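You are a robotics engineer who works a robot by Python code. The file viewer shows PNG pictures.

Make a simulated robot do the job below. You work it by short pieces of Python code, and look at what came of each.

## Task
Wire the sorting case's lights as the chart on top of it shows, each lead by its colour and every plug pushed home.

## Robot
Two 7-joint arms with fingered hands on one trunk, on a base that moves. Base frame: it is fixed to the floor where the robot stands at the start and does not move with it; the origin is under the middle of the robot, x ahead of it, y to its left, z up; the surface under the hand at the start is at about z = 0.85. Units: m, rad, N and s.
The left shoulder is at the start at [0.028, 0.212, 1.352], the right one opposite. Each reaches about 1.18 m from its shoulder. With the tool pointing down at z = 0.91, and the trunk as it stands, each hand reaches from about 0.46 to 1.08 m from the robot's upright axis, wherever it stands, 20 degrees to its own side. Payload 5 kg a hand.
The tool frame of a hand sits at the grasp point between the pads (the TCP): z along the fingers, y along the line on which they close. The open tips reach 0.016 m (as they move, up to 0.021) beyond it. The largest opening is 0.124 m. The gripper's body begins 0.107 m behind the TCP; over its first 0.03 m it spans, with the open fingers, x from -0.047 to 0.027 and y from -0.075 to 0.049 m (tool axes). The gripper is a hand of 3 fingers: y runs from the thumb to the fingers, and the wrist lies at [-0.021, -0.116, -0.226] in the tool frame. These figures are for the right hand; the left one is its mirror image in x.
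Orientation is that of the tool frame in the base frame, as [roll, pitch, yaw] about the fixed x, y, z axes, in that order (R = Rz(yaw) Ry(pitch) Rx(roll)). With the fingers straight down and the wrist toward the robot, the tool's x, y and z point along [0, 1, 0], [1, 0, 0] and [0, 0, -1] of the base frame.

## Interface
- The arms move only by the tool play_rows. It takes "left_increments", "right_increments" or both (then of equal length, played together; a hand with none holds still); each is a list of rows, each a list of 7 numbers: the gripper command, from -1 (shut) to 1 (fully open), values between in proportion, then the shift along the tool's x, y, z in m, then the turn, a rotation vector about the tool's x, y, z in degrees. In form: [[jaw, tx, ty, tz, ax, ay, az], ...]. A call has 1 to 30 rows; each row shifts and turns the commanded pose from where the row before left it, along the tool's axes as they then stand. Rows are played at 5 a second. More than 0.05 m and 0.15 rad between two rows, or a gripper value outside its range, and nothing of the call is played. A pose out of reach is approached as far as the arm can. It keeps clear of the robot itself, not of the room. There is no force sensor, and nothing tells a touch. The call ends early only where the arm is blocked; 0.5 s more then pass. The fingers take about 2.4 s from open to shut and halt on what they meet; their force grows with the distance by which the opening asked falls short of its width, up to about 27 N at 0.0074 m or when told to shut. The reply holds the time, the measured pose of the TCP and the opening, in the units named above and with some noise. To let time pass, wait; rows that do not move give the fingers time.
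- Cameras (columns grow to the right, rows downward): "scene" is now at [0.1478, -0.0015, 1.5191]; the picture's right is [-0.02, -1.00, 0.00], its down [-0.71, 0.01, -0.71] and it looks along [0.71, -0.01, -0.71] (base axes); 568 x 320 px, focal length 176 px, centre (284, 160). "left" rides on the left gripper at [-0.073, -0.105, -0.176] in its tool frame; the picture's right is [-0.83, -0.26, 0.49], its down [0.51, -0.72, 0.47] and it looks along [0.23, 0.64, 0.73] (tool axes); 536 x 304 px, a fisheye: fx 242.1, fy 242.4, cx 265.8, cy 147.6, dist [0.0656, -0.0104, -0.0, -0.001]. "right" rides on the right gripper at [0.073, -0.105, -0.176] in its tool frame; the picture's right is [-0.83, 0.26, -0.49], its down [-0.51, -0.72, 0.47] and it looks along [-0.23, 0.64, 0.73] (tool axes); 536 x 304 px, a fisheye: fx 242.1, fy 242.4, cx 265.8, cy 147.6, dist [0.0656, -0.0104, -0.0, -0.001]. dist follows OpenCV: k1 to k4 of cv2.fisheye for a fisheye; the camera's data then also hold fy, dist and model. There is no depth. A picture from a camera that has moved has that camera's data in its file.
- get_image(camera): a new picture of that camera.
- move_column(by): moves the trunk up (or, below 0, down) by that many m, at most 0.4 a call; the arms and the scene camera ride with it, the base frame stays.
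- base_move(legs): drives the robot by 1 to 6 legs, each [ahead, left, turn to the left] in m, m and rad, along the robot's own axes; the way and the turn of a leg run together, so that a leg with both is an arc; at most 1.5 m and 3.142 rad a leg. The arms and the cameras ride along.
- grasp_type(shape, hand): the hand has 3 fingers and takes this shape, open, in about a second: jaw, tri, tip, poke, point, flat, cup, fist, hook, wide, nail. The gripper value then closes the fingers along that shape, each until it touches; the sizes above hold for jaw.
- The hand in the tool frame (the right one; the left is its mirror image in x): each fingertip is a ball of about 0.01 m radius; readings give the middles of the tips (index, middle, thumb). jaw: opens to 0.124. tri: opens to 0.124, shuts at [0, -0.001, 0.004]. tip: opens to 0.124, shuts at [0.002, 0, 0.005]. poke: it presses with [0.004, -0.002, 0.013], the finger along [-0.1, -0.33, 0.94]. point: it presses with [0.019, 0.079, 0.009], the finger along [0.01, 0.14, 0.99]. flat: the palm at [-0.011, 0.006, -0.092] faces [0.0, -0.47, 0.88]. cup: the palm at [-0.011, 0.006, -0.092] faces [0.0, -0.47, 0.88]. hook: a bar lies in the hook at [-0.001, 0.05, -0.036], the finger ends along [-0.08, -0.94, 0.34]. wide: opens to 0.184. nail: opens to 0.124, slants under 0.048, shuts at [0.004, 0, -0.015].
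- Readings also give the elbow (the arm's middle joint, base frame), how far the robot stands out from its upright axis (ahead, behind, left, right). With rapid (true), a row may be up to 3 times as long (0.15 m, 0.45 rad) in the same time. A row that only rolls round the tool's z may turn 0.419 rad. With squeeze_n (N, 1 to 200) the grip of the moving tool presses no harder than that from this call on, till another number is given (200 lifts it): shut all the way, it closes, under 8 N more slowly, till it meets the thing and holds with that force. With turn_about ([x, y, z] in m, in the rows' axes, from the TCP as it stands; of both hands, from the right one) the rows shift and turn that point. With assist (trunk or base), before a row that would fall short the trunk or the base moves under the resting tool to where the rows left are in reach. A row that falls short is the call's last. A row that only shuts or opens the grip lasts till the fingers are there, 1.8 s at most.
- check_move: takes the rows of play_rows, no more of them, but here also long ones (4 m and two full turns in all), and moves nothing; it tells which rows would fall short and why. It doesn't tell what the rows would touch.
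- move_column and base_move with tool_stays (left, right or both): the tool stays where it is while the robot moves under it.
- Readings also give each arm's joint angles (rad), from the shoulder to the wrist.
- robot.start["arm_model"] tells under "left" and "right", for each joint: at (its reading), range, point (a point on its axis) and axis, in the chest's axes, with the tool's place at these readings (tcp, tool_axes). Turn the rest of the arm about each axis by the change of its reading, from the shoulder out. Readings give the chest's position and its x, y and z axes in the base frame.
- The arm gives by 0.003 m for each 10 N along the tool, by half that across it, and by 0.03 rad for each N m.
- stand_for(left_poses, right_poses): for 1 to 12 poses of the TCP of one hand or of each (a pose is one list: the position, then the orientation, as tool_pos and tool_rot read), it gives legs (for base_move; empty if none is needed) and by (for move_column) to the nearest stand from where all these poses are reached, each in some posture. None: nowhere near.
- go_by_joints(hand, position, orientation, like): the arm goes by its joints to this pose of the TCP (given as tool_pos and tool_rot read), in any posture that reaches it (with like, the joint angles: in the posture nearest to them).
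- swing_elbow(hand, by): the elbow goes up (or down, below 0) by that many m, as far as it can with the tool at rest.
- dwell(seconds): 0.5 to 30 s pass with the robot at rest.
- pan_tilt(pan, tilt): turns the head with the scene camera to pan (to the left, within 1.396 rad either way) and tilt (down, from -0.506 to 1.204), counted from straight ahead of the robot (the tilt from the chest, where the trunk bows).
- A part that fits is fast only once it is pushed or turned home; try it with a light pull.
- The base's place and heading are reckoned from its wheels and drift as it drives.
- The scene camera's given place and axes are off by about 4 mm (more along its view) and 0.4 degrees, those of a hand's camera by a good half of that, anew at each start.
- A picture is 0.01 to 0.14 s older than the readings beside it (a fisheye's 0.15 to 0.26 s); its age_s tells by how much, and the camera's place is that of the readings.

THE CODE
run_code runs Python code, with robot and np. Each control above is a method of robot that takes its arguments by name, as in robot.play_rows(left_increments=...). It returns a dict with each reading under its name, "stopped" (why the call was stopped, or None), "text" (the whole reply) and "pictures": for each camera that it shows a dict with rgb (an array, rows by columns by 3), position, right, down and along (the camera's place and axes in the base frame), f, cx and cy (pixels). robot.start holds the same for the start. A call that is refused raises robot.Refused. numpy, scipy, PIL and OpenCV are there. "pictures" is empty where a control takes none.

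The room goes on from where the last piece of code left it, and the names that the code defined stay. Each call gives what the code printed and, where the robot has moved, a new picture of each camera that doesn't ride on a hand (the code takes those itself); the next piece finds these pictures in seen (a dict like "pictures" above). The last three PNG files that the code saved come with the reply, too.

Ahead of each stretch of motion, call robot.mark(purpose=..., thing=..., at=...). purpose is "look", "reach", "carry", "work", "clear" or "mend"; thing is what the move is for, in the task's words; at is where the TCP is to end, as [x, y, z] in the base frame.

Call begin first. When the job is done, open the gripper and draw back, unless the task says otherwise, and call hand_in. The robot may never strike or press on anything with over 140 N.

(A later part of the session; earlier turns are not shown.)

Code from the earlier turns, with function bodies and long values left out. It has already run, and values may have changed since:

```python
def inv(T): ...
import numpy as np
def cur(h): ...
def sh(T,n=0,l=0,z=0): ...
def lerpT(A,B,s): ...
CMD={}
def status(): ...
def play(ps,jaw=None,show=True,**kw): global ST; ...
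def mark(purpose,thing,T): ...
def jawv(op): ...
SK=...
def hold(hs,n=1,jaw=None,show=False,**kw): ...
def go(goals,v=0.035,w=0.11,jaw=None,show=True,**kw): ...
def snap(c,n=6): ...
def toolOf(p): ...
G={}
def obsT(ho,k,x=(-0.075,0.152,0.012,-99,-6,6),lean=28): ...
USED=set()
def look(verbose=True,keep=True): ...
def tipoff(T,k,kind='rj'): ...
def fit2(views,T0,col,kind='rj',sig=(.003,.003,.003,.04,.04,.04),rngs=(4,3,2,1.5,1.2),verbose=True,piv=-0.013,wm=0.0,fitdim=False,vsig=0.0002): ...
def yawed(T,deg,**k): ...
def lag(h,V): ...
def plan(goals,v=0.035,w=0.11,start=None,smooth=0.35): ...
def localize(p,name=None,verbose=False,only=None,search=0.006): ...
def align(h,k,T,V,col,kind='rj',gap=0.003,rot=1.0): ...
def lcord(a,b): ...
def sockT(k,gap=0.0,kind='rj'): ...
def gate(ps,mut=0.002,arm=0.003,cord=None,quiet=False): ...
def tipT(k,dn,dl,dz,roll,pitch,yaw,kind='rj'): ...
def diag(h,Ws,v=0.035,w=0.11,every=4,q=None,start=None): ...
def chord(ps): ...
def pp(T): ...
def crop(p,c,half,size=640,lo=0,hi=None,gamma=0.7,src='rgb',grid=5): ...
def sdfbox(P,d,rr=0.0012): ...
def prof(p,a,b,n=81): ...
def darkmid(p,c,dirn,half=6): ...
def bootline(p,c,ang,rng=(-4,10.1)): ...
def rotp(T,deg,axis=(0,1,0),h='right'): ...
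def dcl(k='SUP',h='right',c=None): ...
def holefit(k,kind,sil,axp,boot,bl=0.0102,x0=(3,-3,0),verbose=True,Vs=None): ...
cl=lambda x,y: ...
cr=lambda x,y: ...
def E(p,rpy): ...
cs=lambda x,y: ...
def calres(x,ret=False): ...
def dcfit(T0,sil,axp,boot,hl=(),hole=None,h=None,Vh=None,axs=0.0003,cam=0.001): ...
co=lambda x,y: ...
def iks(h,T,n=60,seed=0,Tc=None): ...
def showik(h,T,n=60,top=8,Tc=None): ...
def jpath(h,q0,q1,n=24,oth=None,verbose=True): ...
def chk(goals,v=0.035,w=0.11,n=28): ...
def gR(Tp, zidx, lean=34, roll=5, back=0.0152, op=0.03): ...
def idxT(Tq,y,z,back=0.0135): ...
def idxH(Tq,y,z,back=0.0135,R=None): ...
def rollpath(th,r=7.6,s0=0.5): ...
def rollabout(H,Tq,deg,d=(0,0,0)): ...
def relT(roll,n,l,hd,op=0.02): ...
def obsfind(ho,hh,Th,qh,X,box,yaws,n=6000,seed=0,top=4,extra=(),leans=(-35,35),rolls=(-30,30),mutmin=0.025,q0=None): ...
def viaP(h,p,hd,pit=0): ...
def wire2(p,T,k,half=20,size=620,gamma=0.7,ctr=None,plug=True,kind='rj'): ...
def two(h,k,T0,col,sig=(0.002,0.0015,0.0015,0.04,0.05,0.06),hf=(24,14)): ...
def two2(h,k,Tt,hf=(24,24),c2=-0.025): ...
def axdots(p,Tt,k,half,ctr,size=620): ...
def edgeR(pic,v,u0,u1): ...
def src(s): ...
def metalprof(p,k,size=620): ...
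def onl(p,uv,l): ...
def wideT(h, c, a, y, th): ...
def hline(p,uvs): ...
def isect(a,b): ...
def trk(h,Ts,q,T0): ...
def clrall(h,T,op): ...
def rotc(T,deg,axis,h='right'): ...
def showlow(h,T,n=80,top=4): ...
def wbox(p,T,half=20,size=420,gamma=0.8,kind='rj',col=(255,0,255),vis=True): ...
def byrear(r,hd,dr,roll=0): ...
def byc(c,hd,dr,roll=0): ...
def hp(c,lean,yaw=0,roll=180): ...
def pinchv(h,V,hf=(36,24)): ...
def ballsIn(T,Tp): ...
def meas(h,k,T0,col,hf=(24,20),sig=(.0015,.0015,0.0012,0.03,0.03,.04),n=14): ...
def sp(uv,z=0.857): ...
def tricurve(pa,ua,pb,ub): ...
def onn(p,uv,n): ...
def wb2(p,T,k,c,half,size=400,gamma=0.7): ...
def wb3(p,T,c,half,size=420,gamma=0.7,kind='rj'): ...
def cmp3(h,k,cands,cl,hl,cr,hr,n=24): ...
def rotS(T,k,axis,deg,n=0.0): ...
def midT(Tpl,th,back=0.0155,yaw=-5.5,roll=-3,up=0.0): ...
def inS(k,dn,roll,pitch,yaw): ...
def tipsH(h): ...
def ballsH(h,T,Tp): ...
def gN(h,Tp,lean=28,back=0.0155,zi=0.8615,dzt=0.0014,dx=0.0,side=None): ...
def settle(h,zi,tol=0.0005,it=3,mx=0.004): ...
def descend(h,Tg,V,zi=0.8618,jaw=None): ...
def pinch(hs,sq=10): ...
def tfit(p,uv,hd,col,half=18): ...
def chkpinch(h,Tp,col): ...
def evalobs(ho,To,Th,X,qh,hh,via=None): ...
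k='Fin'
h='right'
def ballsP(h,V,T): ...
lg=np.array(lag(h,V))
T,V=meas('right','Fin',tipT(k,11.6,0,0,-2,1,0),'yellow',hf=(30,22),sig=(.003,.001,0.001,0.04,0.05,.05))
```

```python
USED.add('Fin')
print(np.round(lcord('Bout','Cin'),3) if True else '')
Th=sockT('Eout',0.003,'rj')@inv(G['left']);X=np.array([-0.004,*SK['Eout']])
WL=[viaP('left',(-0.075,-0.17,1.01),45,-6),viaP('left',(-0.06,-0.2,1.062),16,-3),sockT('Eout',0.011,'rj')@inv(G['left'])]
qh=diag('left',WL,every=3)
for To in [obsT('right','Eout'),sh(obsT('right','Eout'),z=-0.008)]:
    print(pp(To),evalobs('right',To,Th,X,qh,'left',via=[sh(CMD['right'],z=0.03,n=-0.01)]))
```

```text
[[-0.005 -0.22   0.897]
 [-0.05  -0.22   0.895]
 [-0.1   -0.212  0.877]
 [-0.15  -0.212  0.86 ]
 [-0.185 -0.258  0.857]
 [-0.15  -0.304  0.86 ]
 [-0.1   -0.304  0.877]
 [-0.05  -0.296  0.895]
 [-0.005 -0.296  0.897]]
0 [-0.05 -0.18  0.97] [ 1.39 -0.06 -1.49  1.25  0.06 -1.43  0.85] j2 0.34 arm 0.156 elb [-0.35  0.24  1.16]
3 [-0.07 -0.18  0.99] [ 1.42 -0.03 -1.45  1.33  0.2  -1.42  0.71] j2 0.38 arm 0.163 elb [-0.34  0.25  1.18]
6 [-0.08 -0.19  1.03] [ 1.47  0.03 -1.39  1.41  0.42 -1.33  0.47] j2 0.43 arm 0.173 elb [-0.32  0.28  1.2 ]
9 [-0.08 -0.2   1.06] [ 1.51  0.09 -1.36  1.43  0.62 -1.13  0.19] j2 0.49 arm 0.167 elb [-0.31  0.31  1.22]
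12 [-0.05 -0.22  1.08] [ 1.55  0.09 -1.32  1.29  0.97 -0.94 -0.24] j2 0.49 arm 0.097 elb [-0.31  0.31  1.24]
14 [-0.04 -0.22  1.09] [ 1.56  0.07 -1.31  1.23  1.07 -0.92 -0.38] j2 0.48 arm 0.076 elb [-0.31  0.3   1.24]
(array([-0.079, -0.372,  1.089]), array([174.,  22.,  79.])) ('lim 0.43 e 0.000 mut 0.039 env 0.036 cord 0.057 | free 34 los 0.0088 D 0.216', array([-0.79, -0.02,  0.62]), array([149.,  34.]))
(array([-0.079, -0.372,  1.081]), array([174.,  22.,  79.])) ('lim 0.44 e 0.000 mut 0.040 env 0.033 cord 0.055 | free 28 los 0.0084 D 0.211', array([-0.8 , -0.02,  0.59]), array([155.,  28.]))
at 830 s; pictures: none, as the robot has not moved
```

```python
mark('clear','the yellow lead (E OUT to F IN)',sh(CMD['right'],n=-0.008,z=0.028))
hold(['right'],1,jaw={'right':jawv(0.028)})
status()
T,V=meas('right','Fin',tipT(k,11.6,0,0,-1,1,0),'yellow',hf=(30,22),sig=(.003,.001,0.001,0.04,0.05,.05))
OR=obsT('right','Eout')
upR=yawed(CMD['right'],-4,n=-0.006,z=0.03,l=0.001)
midR=lerpT(upR,OR,0.5);midR[2,3]=1.118
goals={'right':[upR,midR,OR],'left':WL}
ps=plan(goals,0.03,0.11);gate(ps)
q_=diag('right',goals['right'],every=2)
```

```text
t 831.0
 left at [-0.0486 -0.1757  0.9693] off [-0.6  1.1 -0.7] mm [-0.1 -0.1  0. ] deg open 0.0115 clr 0.157/0.035 q [ 1.39 -0.05 -1.49  1.25  0.06 -1.42  0.85] tips [[-3.1, 14.7, 4.9], [1.1, -17.1, 3.3]]
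 right at [-0.0172 -0.2948  1.0851] off [ 0.3 -0.6 -3.1] mm [ 0.2 -0.1  0.1] deg open 0.0283 clr 0.007/0.023 q [ 1.13  0.43 -0.05  1.18  1.12 -1.73 -1.62] tips [[1.5, 24.0, 4.9], [-0.1, -25.2, 3.9]]
plug [-0.0002 -0.2959  1.0768] rpy [-1.1 -0.4 -0.4] d [ 0.2  0.2 -0.8] sd [0.3 0.2 0.2] [0.9 0.5 0.5] n [50, 36] mad px 0.13 
tip [11.78 -0.02 -0.24] lag [-0.2 -0.8 -2.8]
rows 24 {'right': [0.007, 0.025, 0.271, 0.0], 'left': [0.076, 0.034, 0.344, 0.0]} mut 0.038 cord {'right': 0.057, 'left': 0.069} OK
0 [-0.02 -0.29  1.09] [ 1.13  0.43 -0.05  1.18  1.12 -1.73 -1.62] j6 0.27 arm 0.007 elb [-0.48 -0.3   1.11]
2 [-0.02 -0.29  1.1 ] [ 1.13  0.43 -0.04  1.22  1.11 -1.73 -1.57] j6 0.27 arm 0.010 elb [-0.49 -0.31  1.11]
4 [-0.03 -0.3   1.12] [ 1.1   0.43 -0.02  1.31  1.07 -1.7  -1.43] j6 0.31 arm 0.015 elb [-0.49 -0.31  1.1 ]
6 [-0.03 -0.31  1.12] [ 1.04  0.44  0.01  1.42  0.97 -1.63 -1.25] j6 0.38 arm 0.024 elb [-0.51 -0.31  1.08]
8 [-0.04 -0.32  1.12] [ 0.99  0.43  0.02  1.52  0.85 -1.57 -1.08] j6 0.43 arm 0.036 elb [-0.53 -0.3   1.06]
10 [-0.05 -0.33  1.12] [ 0.95  0.42  0.03  1.59  0.72 -1.54 -0.9 ] j6 0.47 arm 0.051 elb [-0.54 -0.3   1.05]
12 [-0.05 -0.34  1.11] [ 0.92  0.41  0.04  1.65  0.56 -1.52 -0.72] j6 0.49 arm 0.068 elb [-0.54 -0.29  1.03]
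14 [-0.06 -0.35  1.11] [ 0.89  0.39  0.03  1.69  0.4  -1.52 -0.55] j6 0.49 arm 0.087 elb [-0.55 -0.28  1.02]
16 [-0.07 -0.36  1.1 ] [ 0.88  0.36  0.02  1.71  0.23 -1.53 -0.39] j6 0.48 arm 0.106 elb [-0.55 -0.27  1.01]
18 [-0.08 -0.37  1.09] [ 0.87  0.33  0.01  1.72  0.07 -1.56 -0.25] j6 0.45 arm 0.122 elb [-0.55 -0.26  1.01]
20 [-0.08 -0.37  1.09] [ 0.87  0.32  0.01  1.71 -0.   -1.58 -0.18] j6 0.43 arm 0.130 elb [-0.54 -0.25  1.01]
21 [-0.08 -0.37  1.09] [ 0.87  0.32  0.01  1.71 -0.01 -1.58 -0.17] j6 0.43 arm 0.131 elb [-0.54 -0.25  1.01]
at 831 s; pictures: scene, o.png
```

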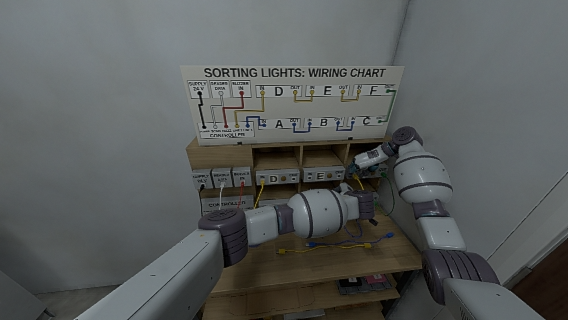

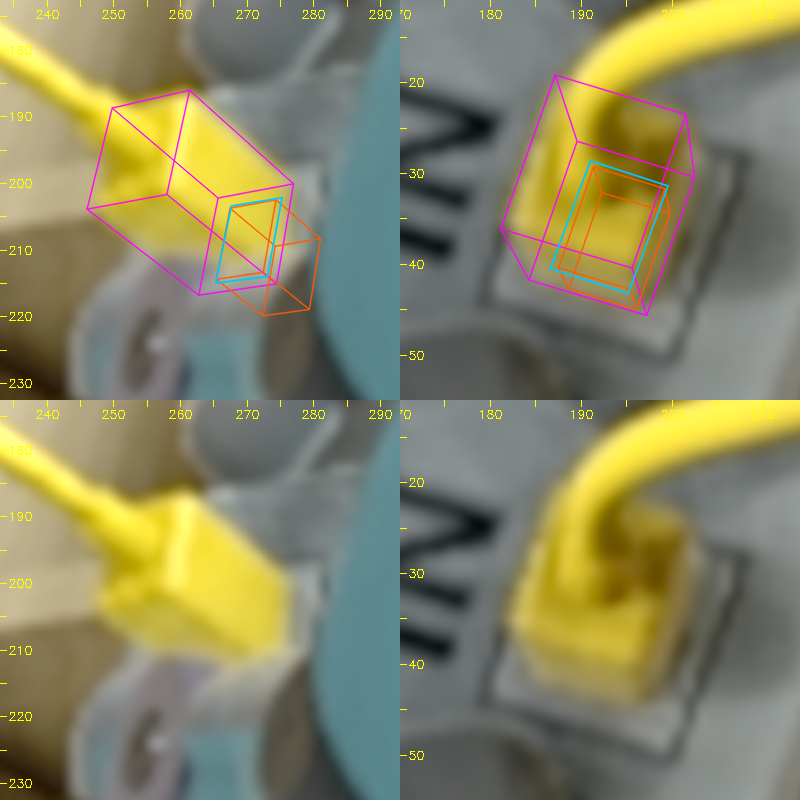

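```python
mark('carry','the yellow lead (E OUT to F IN)',WL[-1])
play(ps,show=False,squeeze_n=12)
status()
h='left';k='Eout'
T,V=meas(h,k,cur(h)@G[h],'yellow',hf=(30,22),sig=(.003,.002,0.002,0.05,0.05,.06));print(ballsP(h,V,T))
```

```text
t 836.1
 left at [-0.0384 -0.2205  1.0859] off [ 0.9 -0.  -0.5] mm [-0.   0.1 -0. ] deg open 0.0094 clr 0.074/0.043 q [ 1.56  0.08 -1.31  1.23  1.07 -0.92 -0.38] tips [[-3.1, 14.7, 4.9], [2.5, -16.3, 3.1]]
 right at [-0.0773 -0.3728  1.0852] off [ 1.7 -0.9 -3.9] mm [-0.   0.2  0.3] deg open 0.0283 clr 0.129/0.039 q [ 0.87  0.3   0.02  1.7  -0.03 -1.57 -0.18] tips [[1.3, 24.3, 5.6], [-0.1, -25.2, 3.9]]
plug [-0.0208 -0.2206  1.0758] rpy [ 1.6 -3.1 -2.5] d [ 1.3 -0.1 -1.5] sd [0.4 0.2 0.4] [0.9 0.6 0.6] n [56, 22] mad px 0.09 
tip [-8.85 -1.18 -0.63] lag [ 0.4  0.2 -1.2]
[[-16.9 -15.3   5.7]
 [-16.   16.2   7.3]]
at 836 s; pictures: scene, o.png
```

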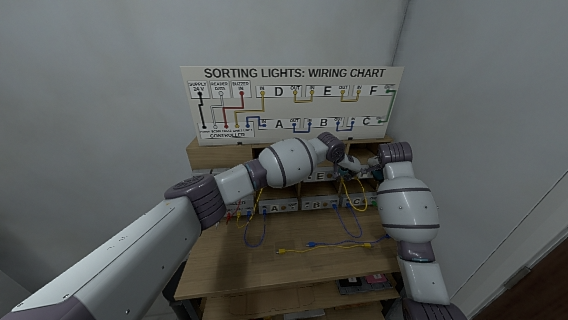

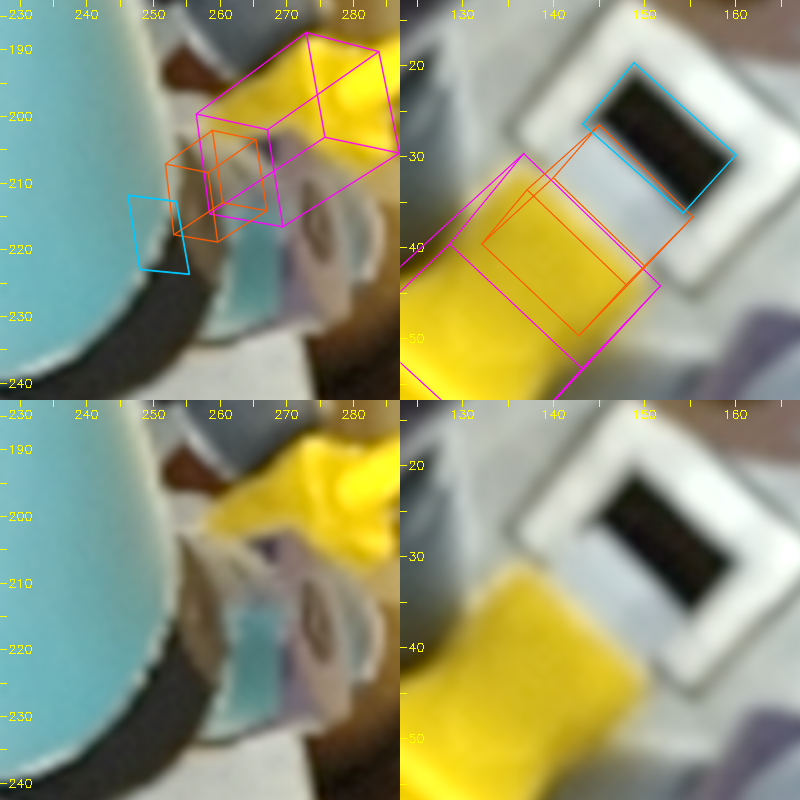

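```python
V=cmp3(h,k,[(-8.85,-1.18,-0.63,1.6,-3.1,-2.5),(-10.2,-1.2,0.5,1.6,-3.1,-2.5),(-7.5,-1.2,-1.7,1.6,-3.1,-2.5)],(272,205),24,(135,48),34)
```

```text
lag [ 0.4  0.2 -1.2]
at 836 s; pictures: o.png
```

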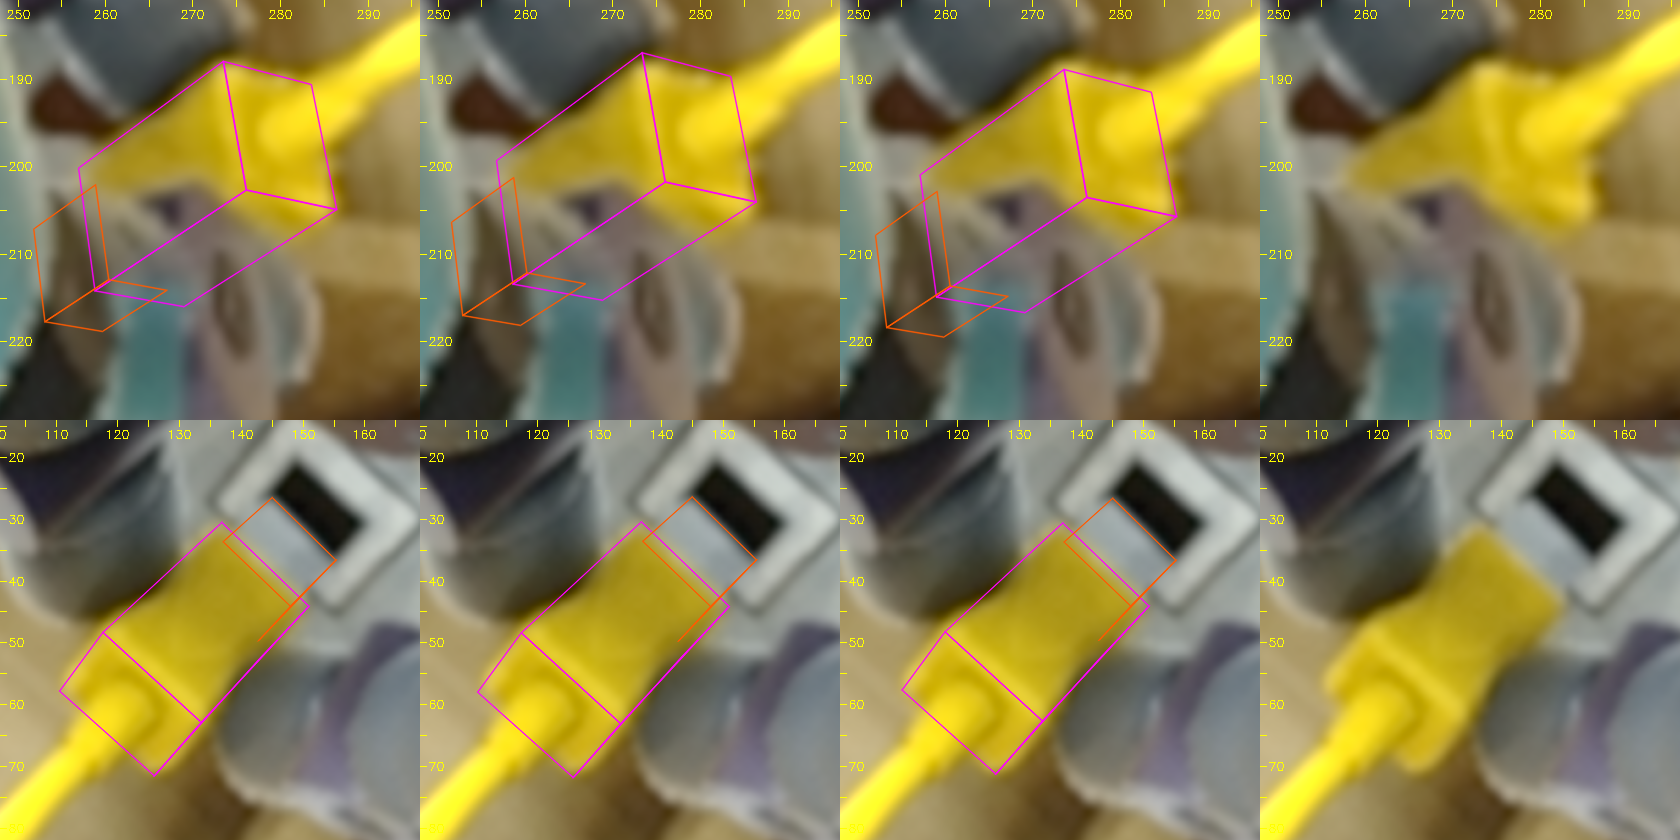

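```python
T=tipT(k,-8.4,-1.2,-1.0,1.6,-3.1,-2.5)
align(h,k,T,V,'yellow',gap=0.003)
status()
T,V=meas(h,k,cur(h)@G[h],'yellow',hf=(30,22));print(ballsP(h,V,T))
```

```text
t 837.3
 left at [-0.0334 -0.2208  1.0889] off [-0.1 -0.5 -0.2] mm [0.2 0.1 0.1] deg open 0.0094 clr 0.063/0.039 q [ 1.56  0.06 -1.29  1.19  1.1  -0.93 -0.36] tips [[-3.1, 14.7, 4.9], [2.5, -16.3, 3.1]]
 right at [-0.0774 -0.3729  1.0855] off [ 1.6 -1.  -3.6] mm [-0.   0.2  0.3] deg open 0.0283 clr 0.129/0.039 q [ 0.87  0.3   0.02  1.7  -0.03 -1.57 -0.18] tips [[1.3, 24.3, 5.6], [-0.1, -25.2, 3.9]]
plug [-0.0163 -0.2206  1.0788] rpy [-1.2  0.2 -3.2] d [-0.9  0.7  0.8] sd [0.4 0.2 0.3] [0.8 0.6 0.4] n [54, 26] mad px 0.16 
tip [-4.34 -1.32  1.71] lag [-0.1 -0.  -0.6]
[[-15.7 -15.8   4.5]
 [-16.5  15.6   6.9]]
at 837 s; pictures: scene, o.png
```

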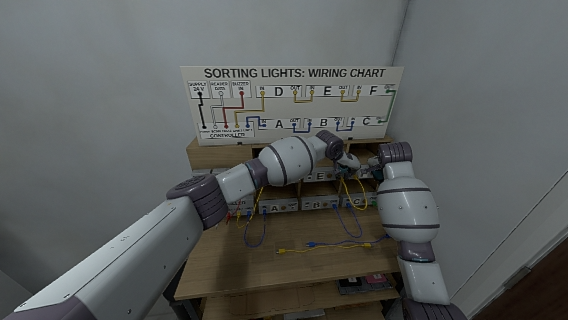

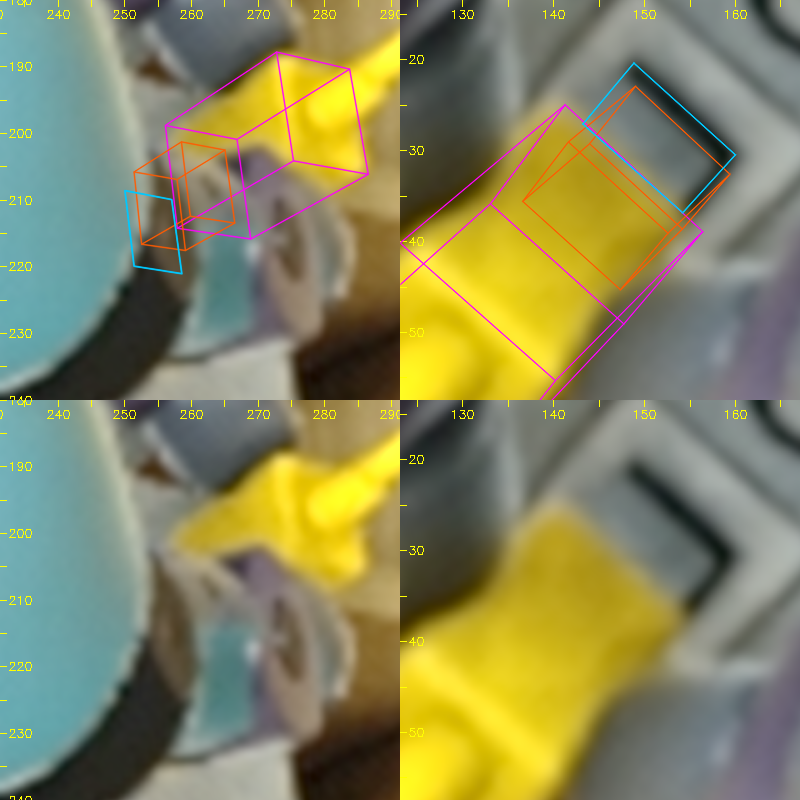

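```python
print(tipoff(toolOf(V[h])@G[h],k,'rj'))
V=cmp3(h,k,[(-3.0,0.2,0.5,0,0,0),(-3.0,1.1,0.5,0,0,1.5),(-4.0,1.1,1.3,0,0,1.5)],(272,203),20,(140,42),28)
```

```text
[-3.51 -0.18  0.59]
lag [-0.1 -0.  -0.6]
at 837 s; pictures: o.png
```

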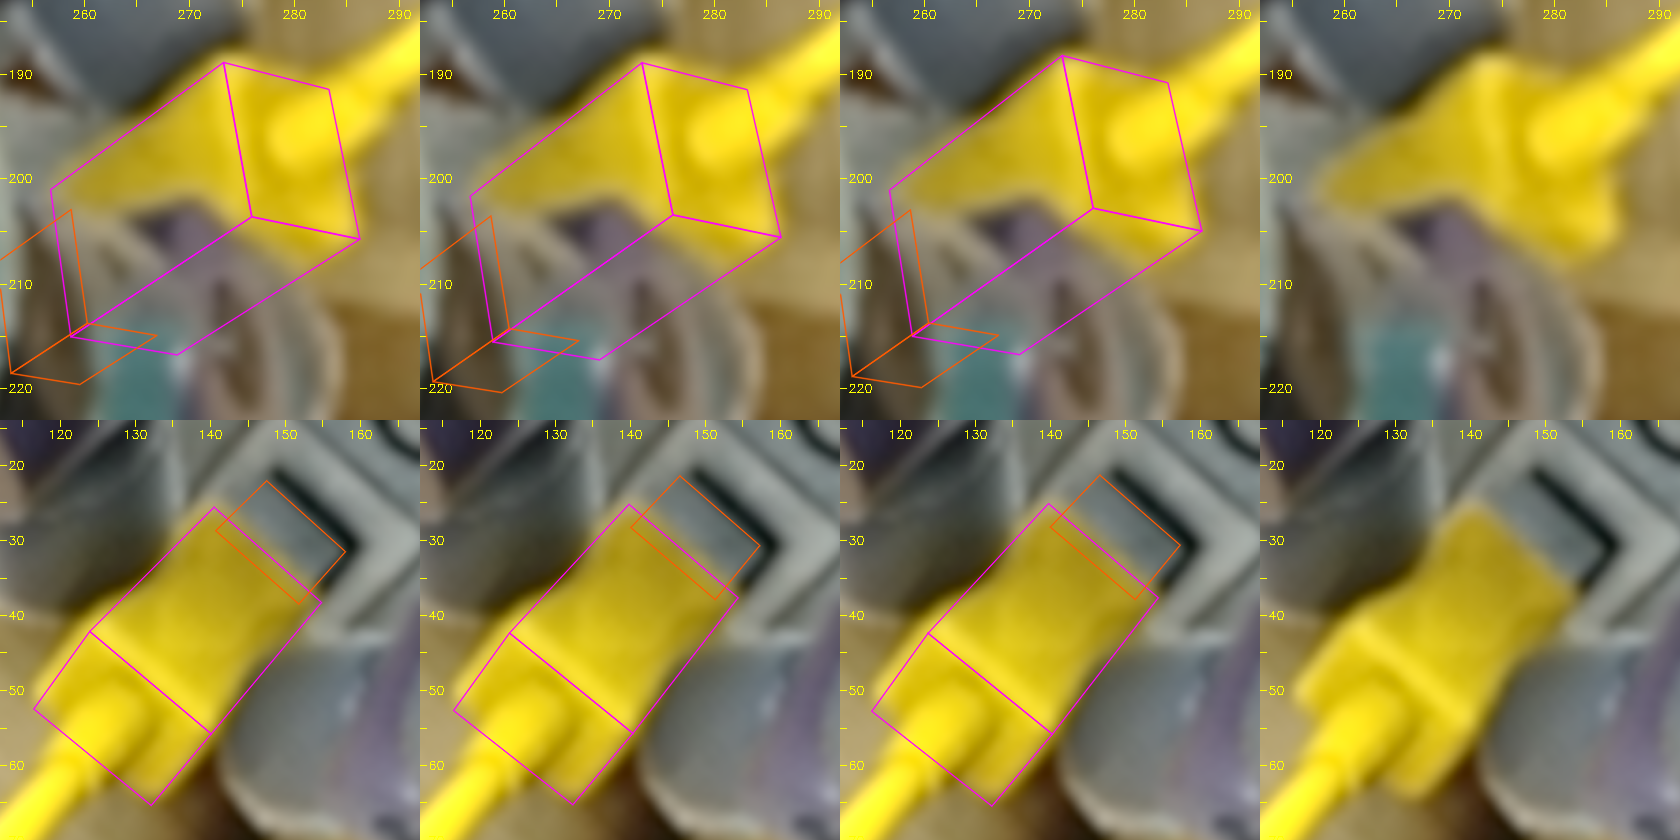

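```python
Tm=tipT(k,-3.0,0.55,0.7,0,1.2,0.6);G[h]=inv(toolOf(V[h]))@Tm
H=tipT(k,-1.2,0,0,0,0,0)@inv(Tm)@CMD[h]
mark('work','the yellow lead (E OUT to F IN)',sh(H,n=0.0052))
go({h:[H,sh(H,n=0.0052)]},v=0.0025,w=0.04,show=False)
status()
V={x:localize(snap(x,10)) for x in ('left','right')};Tp=toolOf(V[h])@G[h];e=tipoff(Tp,k,'rj');print(e)
V=cmp3(h,k,[(e[0],e[1],e[2],0,0,0),(3.5,0,0,0,0,0),(0,0,0,0,0,0)],(272,203),20,(145,38),28)
```

```text
t 838.7
 left at [-0.0267 -0.221   1.088 ] off [-0.1 -0.5  0.3] mm [ 0.2  0.  -0. ] deg open 0.0089 clr 0.060/0.033 q [ 1.55  0.06 -1.29  1.18  1.1  -0.92 -0.38] tips [[-2.7, 14.2, 4.7], [1.2, -17.4, 4.7]]
 right at [-0.0776 -0.3729  1.0856] off [ 1.4 -0.9 -3.5] mm [-0.   0.2  0.3] deg open 0.0283 clr 0.129/0.039 q [ 0.87  0.3   0.02  1.7  -0.03 -1.57 -0.18] tips [[1.3, 24.3, 5.6], [-0.1, -25.2, 3.9]]
[ 3.22  0.07 -0.03]
lag [-0.9  0.  -0.6]
at 839 s; pictures: scene, o.png
```

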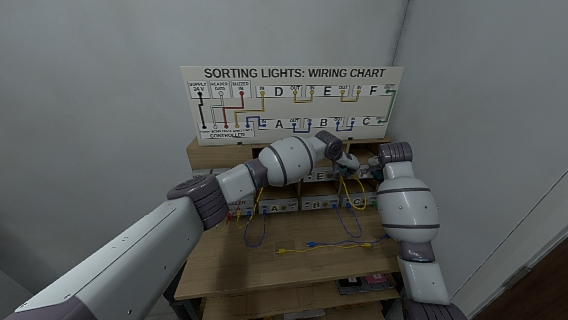

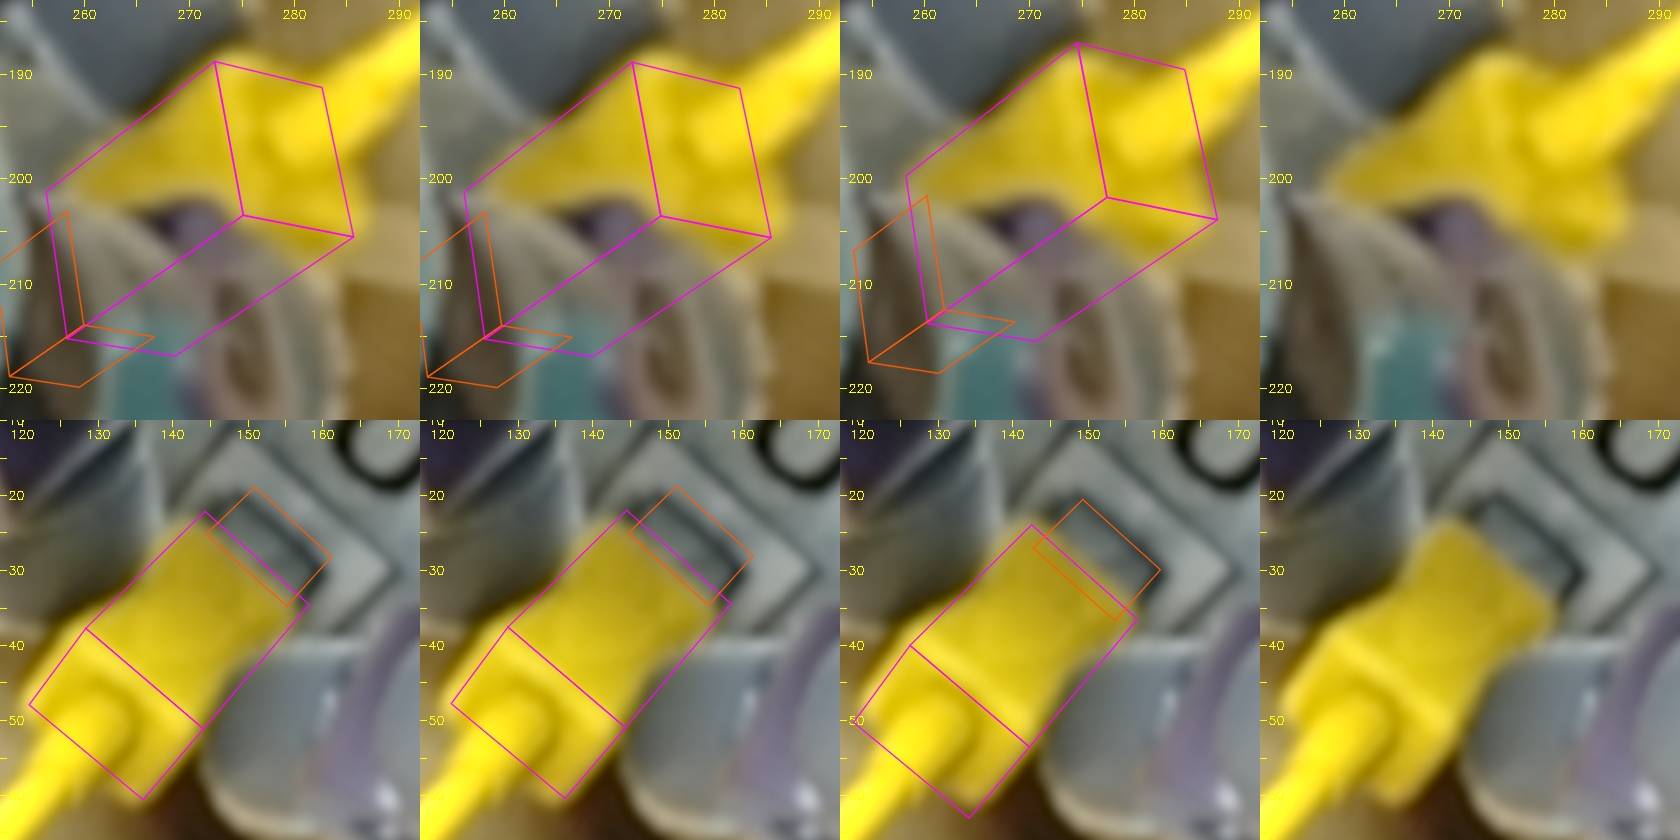

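```python
go({h:[sh(CMD[h],n=0.003,z=-0.0003)]},v=0.002,w=0.04,show=False)
status()
V={x:localize(snap(x,10)) for x in ('left','right')};Tp=toolOf(V[h])@G[h];e=tipoff(Tp,k,'rj');print(e)
V=cmp3(h,k,[(6,0,0,0,0,0),(4,0,0,0,0,0),(2,0,0,0,0,0)],(272,203),20,(145,38),28)
```

```text
t 839.8
 left at [-0.0243 -0.2205  1.0878] off [-0.7  0.1  0.4] mm [ 0.2 -0.2 -0.1] deg open 0.0109 clr 0.059/0.033 q [ 1.55  0.06 -1.28  1.17  1.1  -0.91 -0.39] tips [[-2.7, 14.2, 4.7], [1.2, -17.4, 4.7]]
 right at [-0.0778 -0.3732  1.0876] off [ 1.2 -1.2 -1.5] mm [-0.   0.2  0.3] deg open 0.0283 clr 0.129/0.040 q [ 0.87  0.3   0.02  1.7  -0.03 -1.57 -0.18] tips [[1.3, 24.3, 5.6], [-0.1, -25.2, 3.9]]
[ 5.71  0.31 -0.1 ]
lag [-1.4  0.3 -0.3]
at 840 s; pictures: scene, o.png
```

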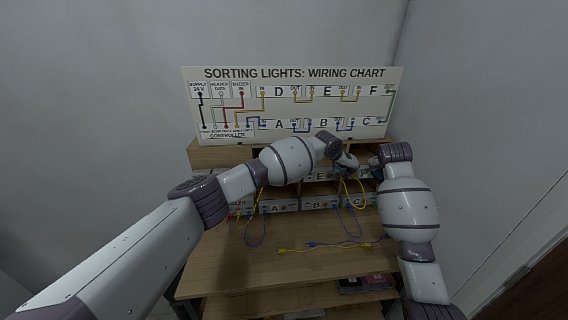

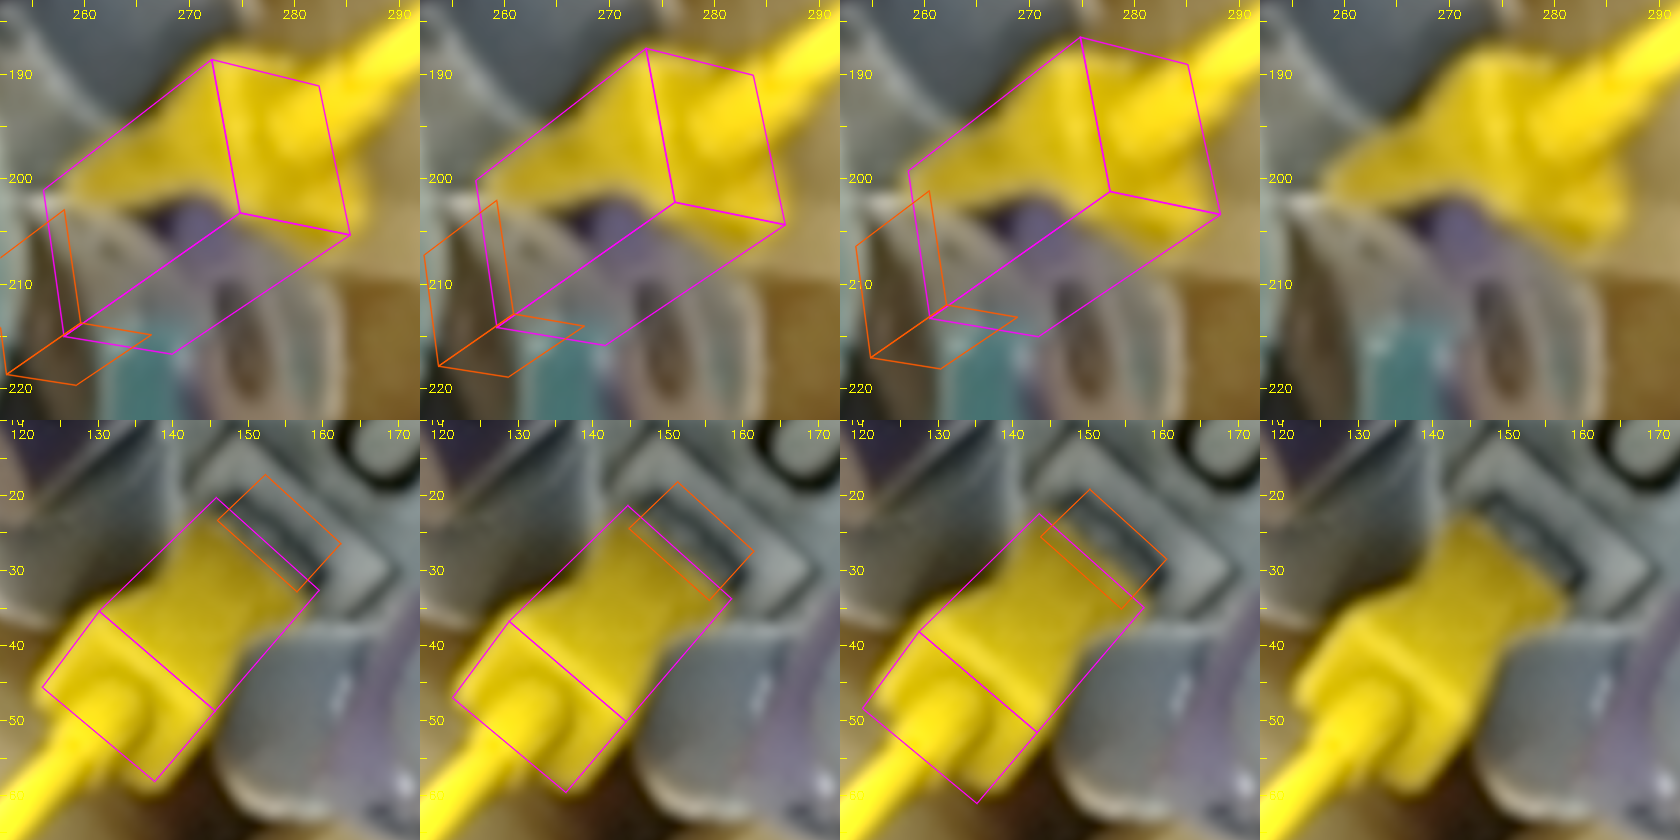

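```python
go({h:[sh(CMD[h],n=0.0048,z=-0.0005)]},v=0.002,w=0.04,show=False)
status()
T,V=meas(h,k,tipT(k,7,0,0,0,0,0),'yellow',hf=(24,26),sig=(.002,.0006,0.0006,0.03,0.04,.03));print(ballsP(h,V,T))
```

```text
t 841.0
 left at [-0.0213 -0.2202  1.0872] off [-2.5  0.3  0.3] mm [ 0.2 -0.2 -0.1] deg open 0.0110 clr 0.056/0.029 q [ 1.55  0.05 -1.28  1.15  1.11 -0.91 -0.41] tips [[-2.7, 14.2, 4.7], [-0.2, -17.2, 3.7]]
 right at [-0.0781 -0.373   1.0879] off [ 0.9 -1.1 -1.2] mm [-0.   0.2  0.3] deg open 0.0283 clr 0.129/0.040 q [ 0.87  0.3   0.02  1.7  -0.03 -1.57 -0.18] tips [[1.3, 24.3, 5.6], [-0.1, -25.2, 3.9]]
plug [-0.0061 -0.2201  1.0783] rpy [-2.2 -3.1 -0.3] d [-1.1 -0.1  0.5] sd [0.4 0.2 0.3] [1.  0.8 0.7] n [48, 22] mad px 0.19 
tip [ 5.83 -0.18  1.84] lag [-3.2 -0.3 -0. ]
[[-14.7 -15.5   4.5]
 [-16.1  15.9   5.4]]
at 841 s; pictures: scene, o.png
```

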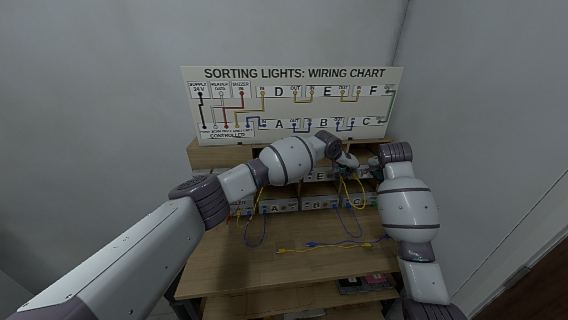

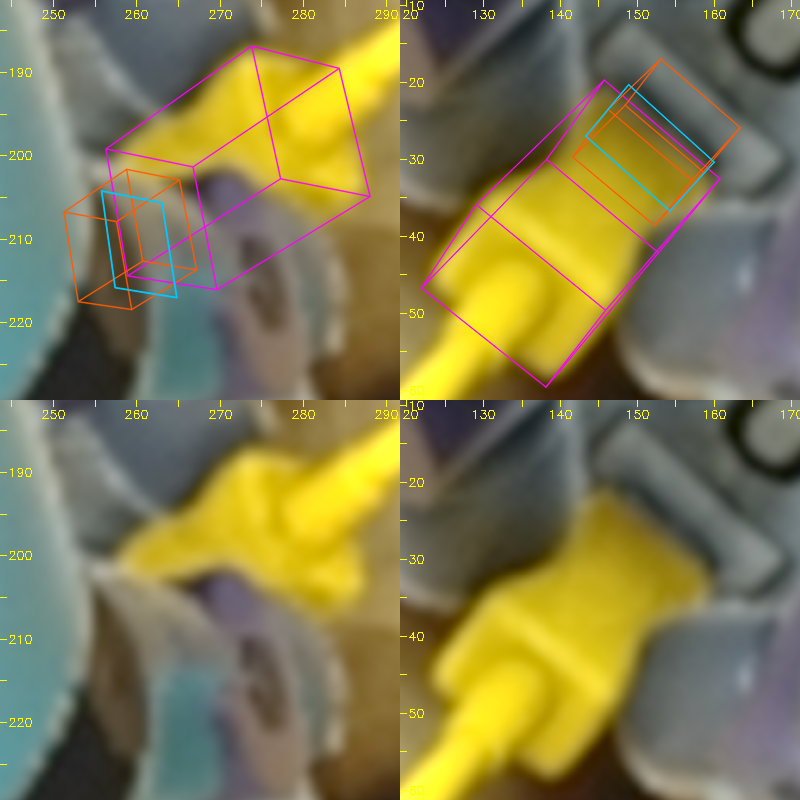

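```python
V=cmp3(h,k,[(7.5,0,0,0,0,0),(6.3,0,0,0,0,0),(5.0,0,0,0,0,0)],(272,203),20,(145,38),28)
print(ballsP(h,V,tipT(k,6.3,0,0,0,0,0)))
```

```text
lag [-3.2 -0.3 -0.1]
[[-15.4 -15.4   5.4]
 [-16.8  16.1   5.1]]
at 841 s; pictures: o.png
```

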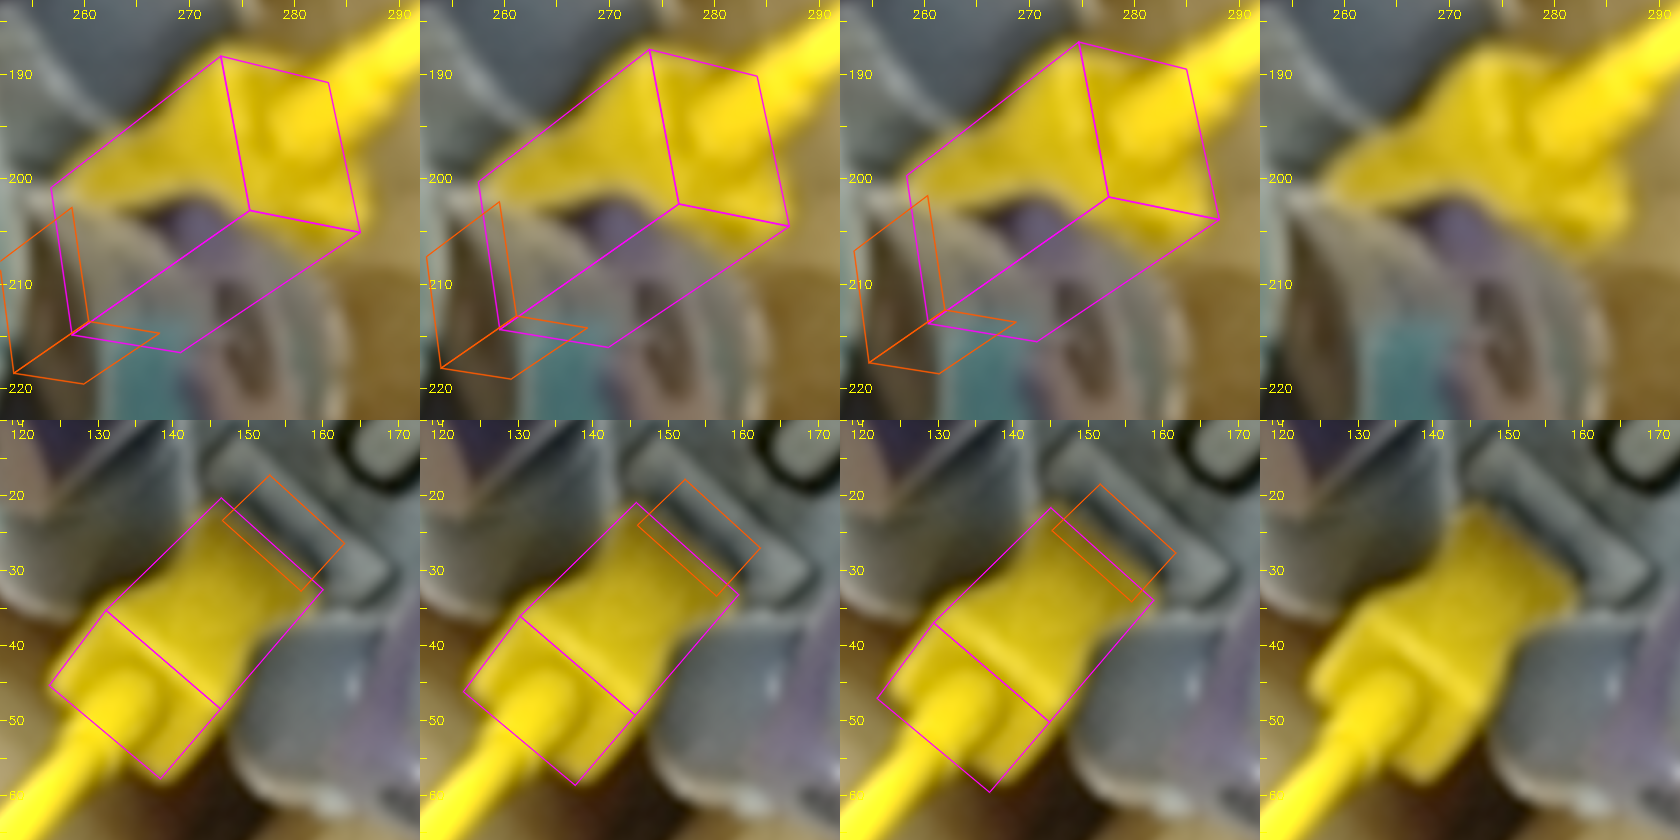

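```python
go({h:[sh(CMD[h],n=0.0055,z=-0.0016,l=0.0006)]},v=0.003,w=0.04,show=False,squeeze_n=200)
status()
V=cmp3(h,k,[(11.6,0,0,0,0,0),(10,0,0,0,0,0),(8.5,0,0,0,0,0)],(272,203),20,(147,36),28)
print(ballsP(h,V,tipT(k,10,0,0,0,0,0)))
```

```text
t 841.9
 left at [-0.0177 -0.2197  1.0877] off [-4.4  0.3  2.4] mm [ 0.2 -0.3 -0.1] deg open 0.0108 clr 0.051/0.025 q [ 1.56  0.05 -1.28  1.13  1.12 -0.91 -0.42] tips [[-3.8, 12.5, 5.4], [0.0, -15.7, 4.1]]
 right at [-0.0795 -0.373   1.0871] off [-0.5 -1.  -2. ] mm [-0.2  0.2  0.3] deg open 0.0283 clr 0.130/0.041 q [ 0.87  0.3   0.02  1.7  -0.03 -1.57 -0.18] tips [[1.3, 24.3, 5.6], [-0.1, -25.2, 3.9]]
lag [-4.8 -0.8  2.7]
[[-16.2 -13.8   5.4]
 [-16.1  14.6   6. ]]
at 842 s; pictures: scene, o.png
```

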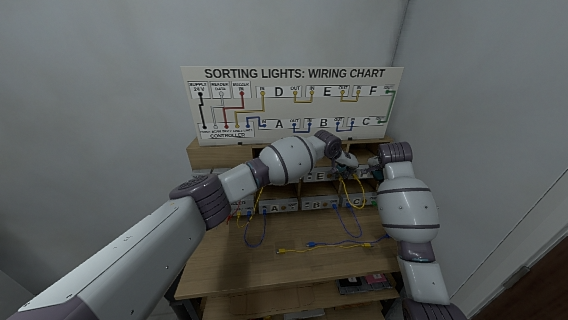

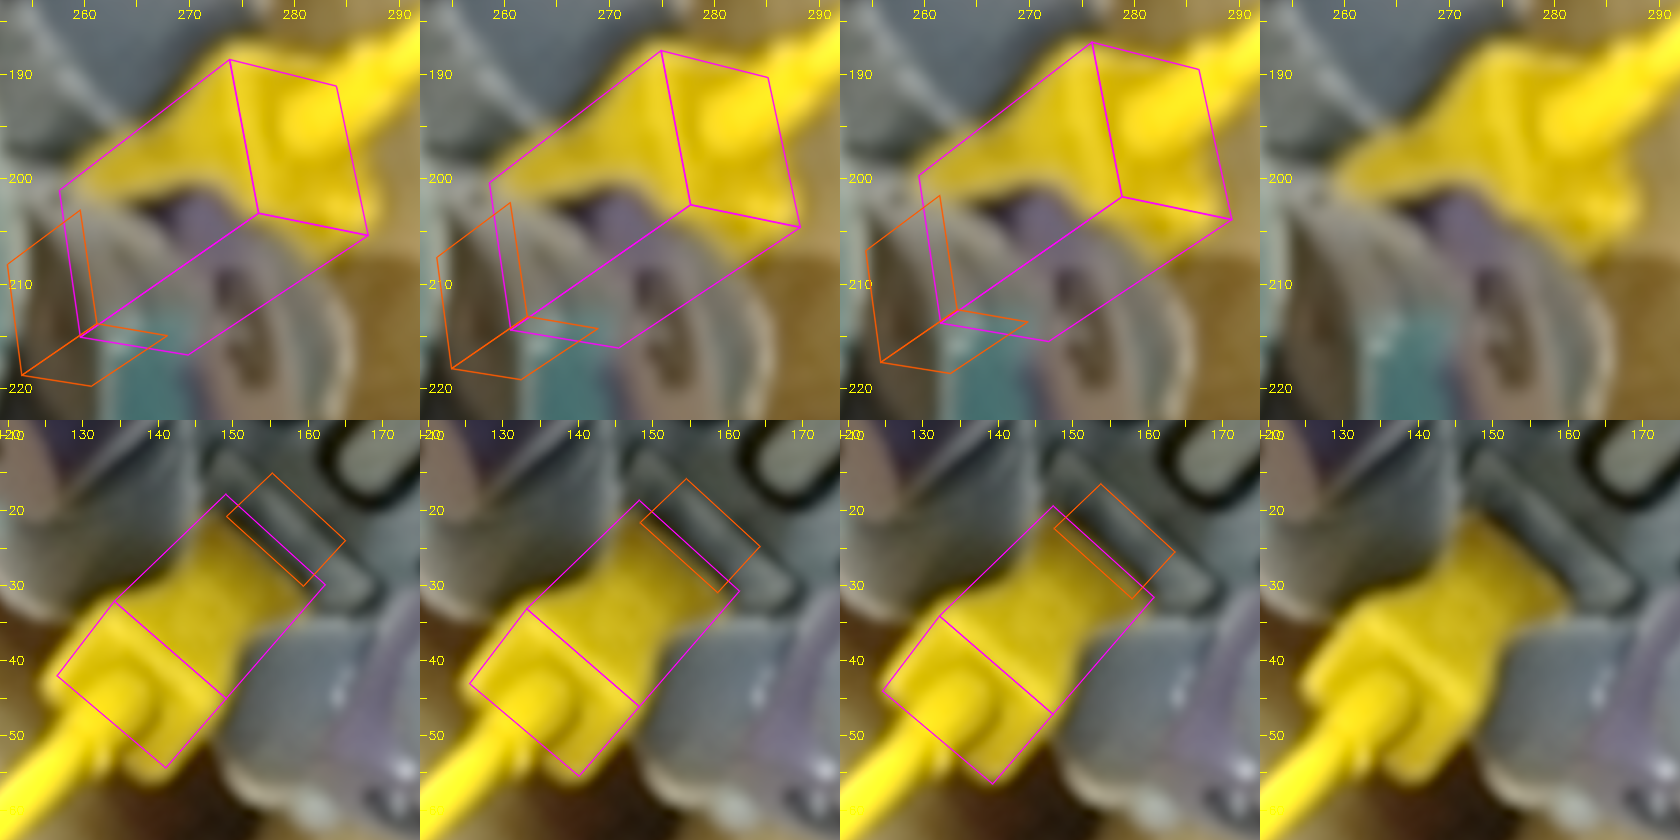

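```python
go({h:[sh(CMD[h],n=0.001,z=-0.0012),sh(CMD[h],n=0.008,z=-0.0042,l=0.0012)]},v=0.003,w=0.04,show=False,squeeze_n=200)
status()
V=cmp3(h,k,[(11.8,0,0,0,0,0),(10.8,0,0,0,0,0),(9.8,0,0,0,0,0)],(272,203),20,(147,36),28)
print(ballsP(h,V,tipT(k,11.6,0,0,0,0,0)))
```

```text
t 843.3
 left at [-0.0137 -0.2215  1.0855] off [-8.4 -2.8  4.4] mm [-0.1 -0.1  0.1] deg open 0.0109 clr 0.047/0.020 q [ 1.55  0.04 -1.27  1.11  1.13 -0.9  -0.44] tips [[-3.8, 12.5, 5.4], [-0.8, -16.7, 2.6]]
 right at [-0.0808 -0.3722  1.0874] off [-1.8 -0.3 -1.7] mm [-0.2  0.2  0.3] deg open 0.0283 clr 0.131/0.044 q [ 0.87  0.3   0.02  1.7  -0.03 -1.57 -0.18] tips [[1.3, 24.3, 5.6], [-0.1, -25.2, 3.9]]
lag [-7.9 -3.1  5.2]
[[-12.8 -14.9   3.7]
 [-14.1  14.5   5.3]]
at 843 s; pictures: scene, o.png
```

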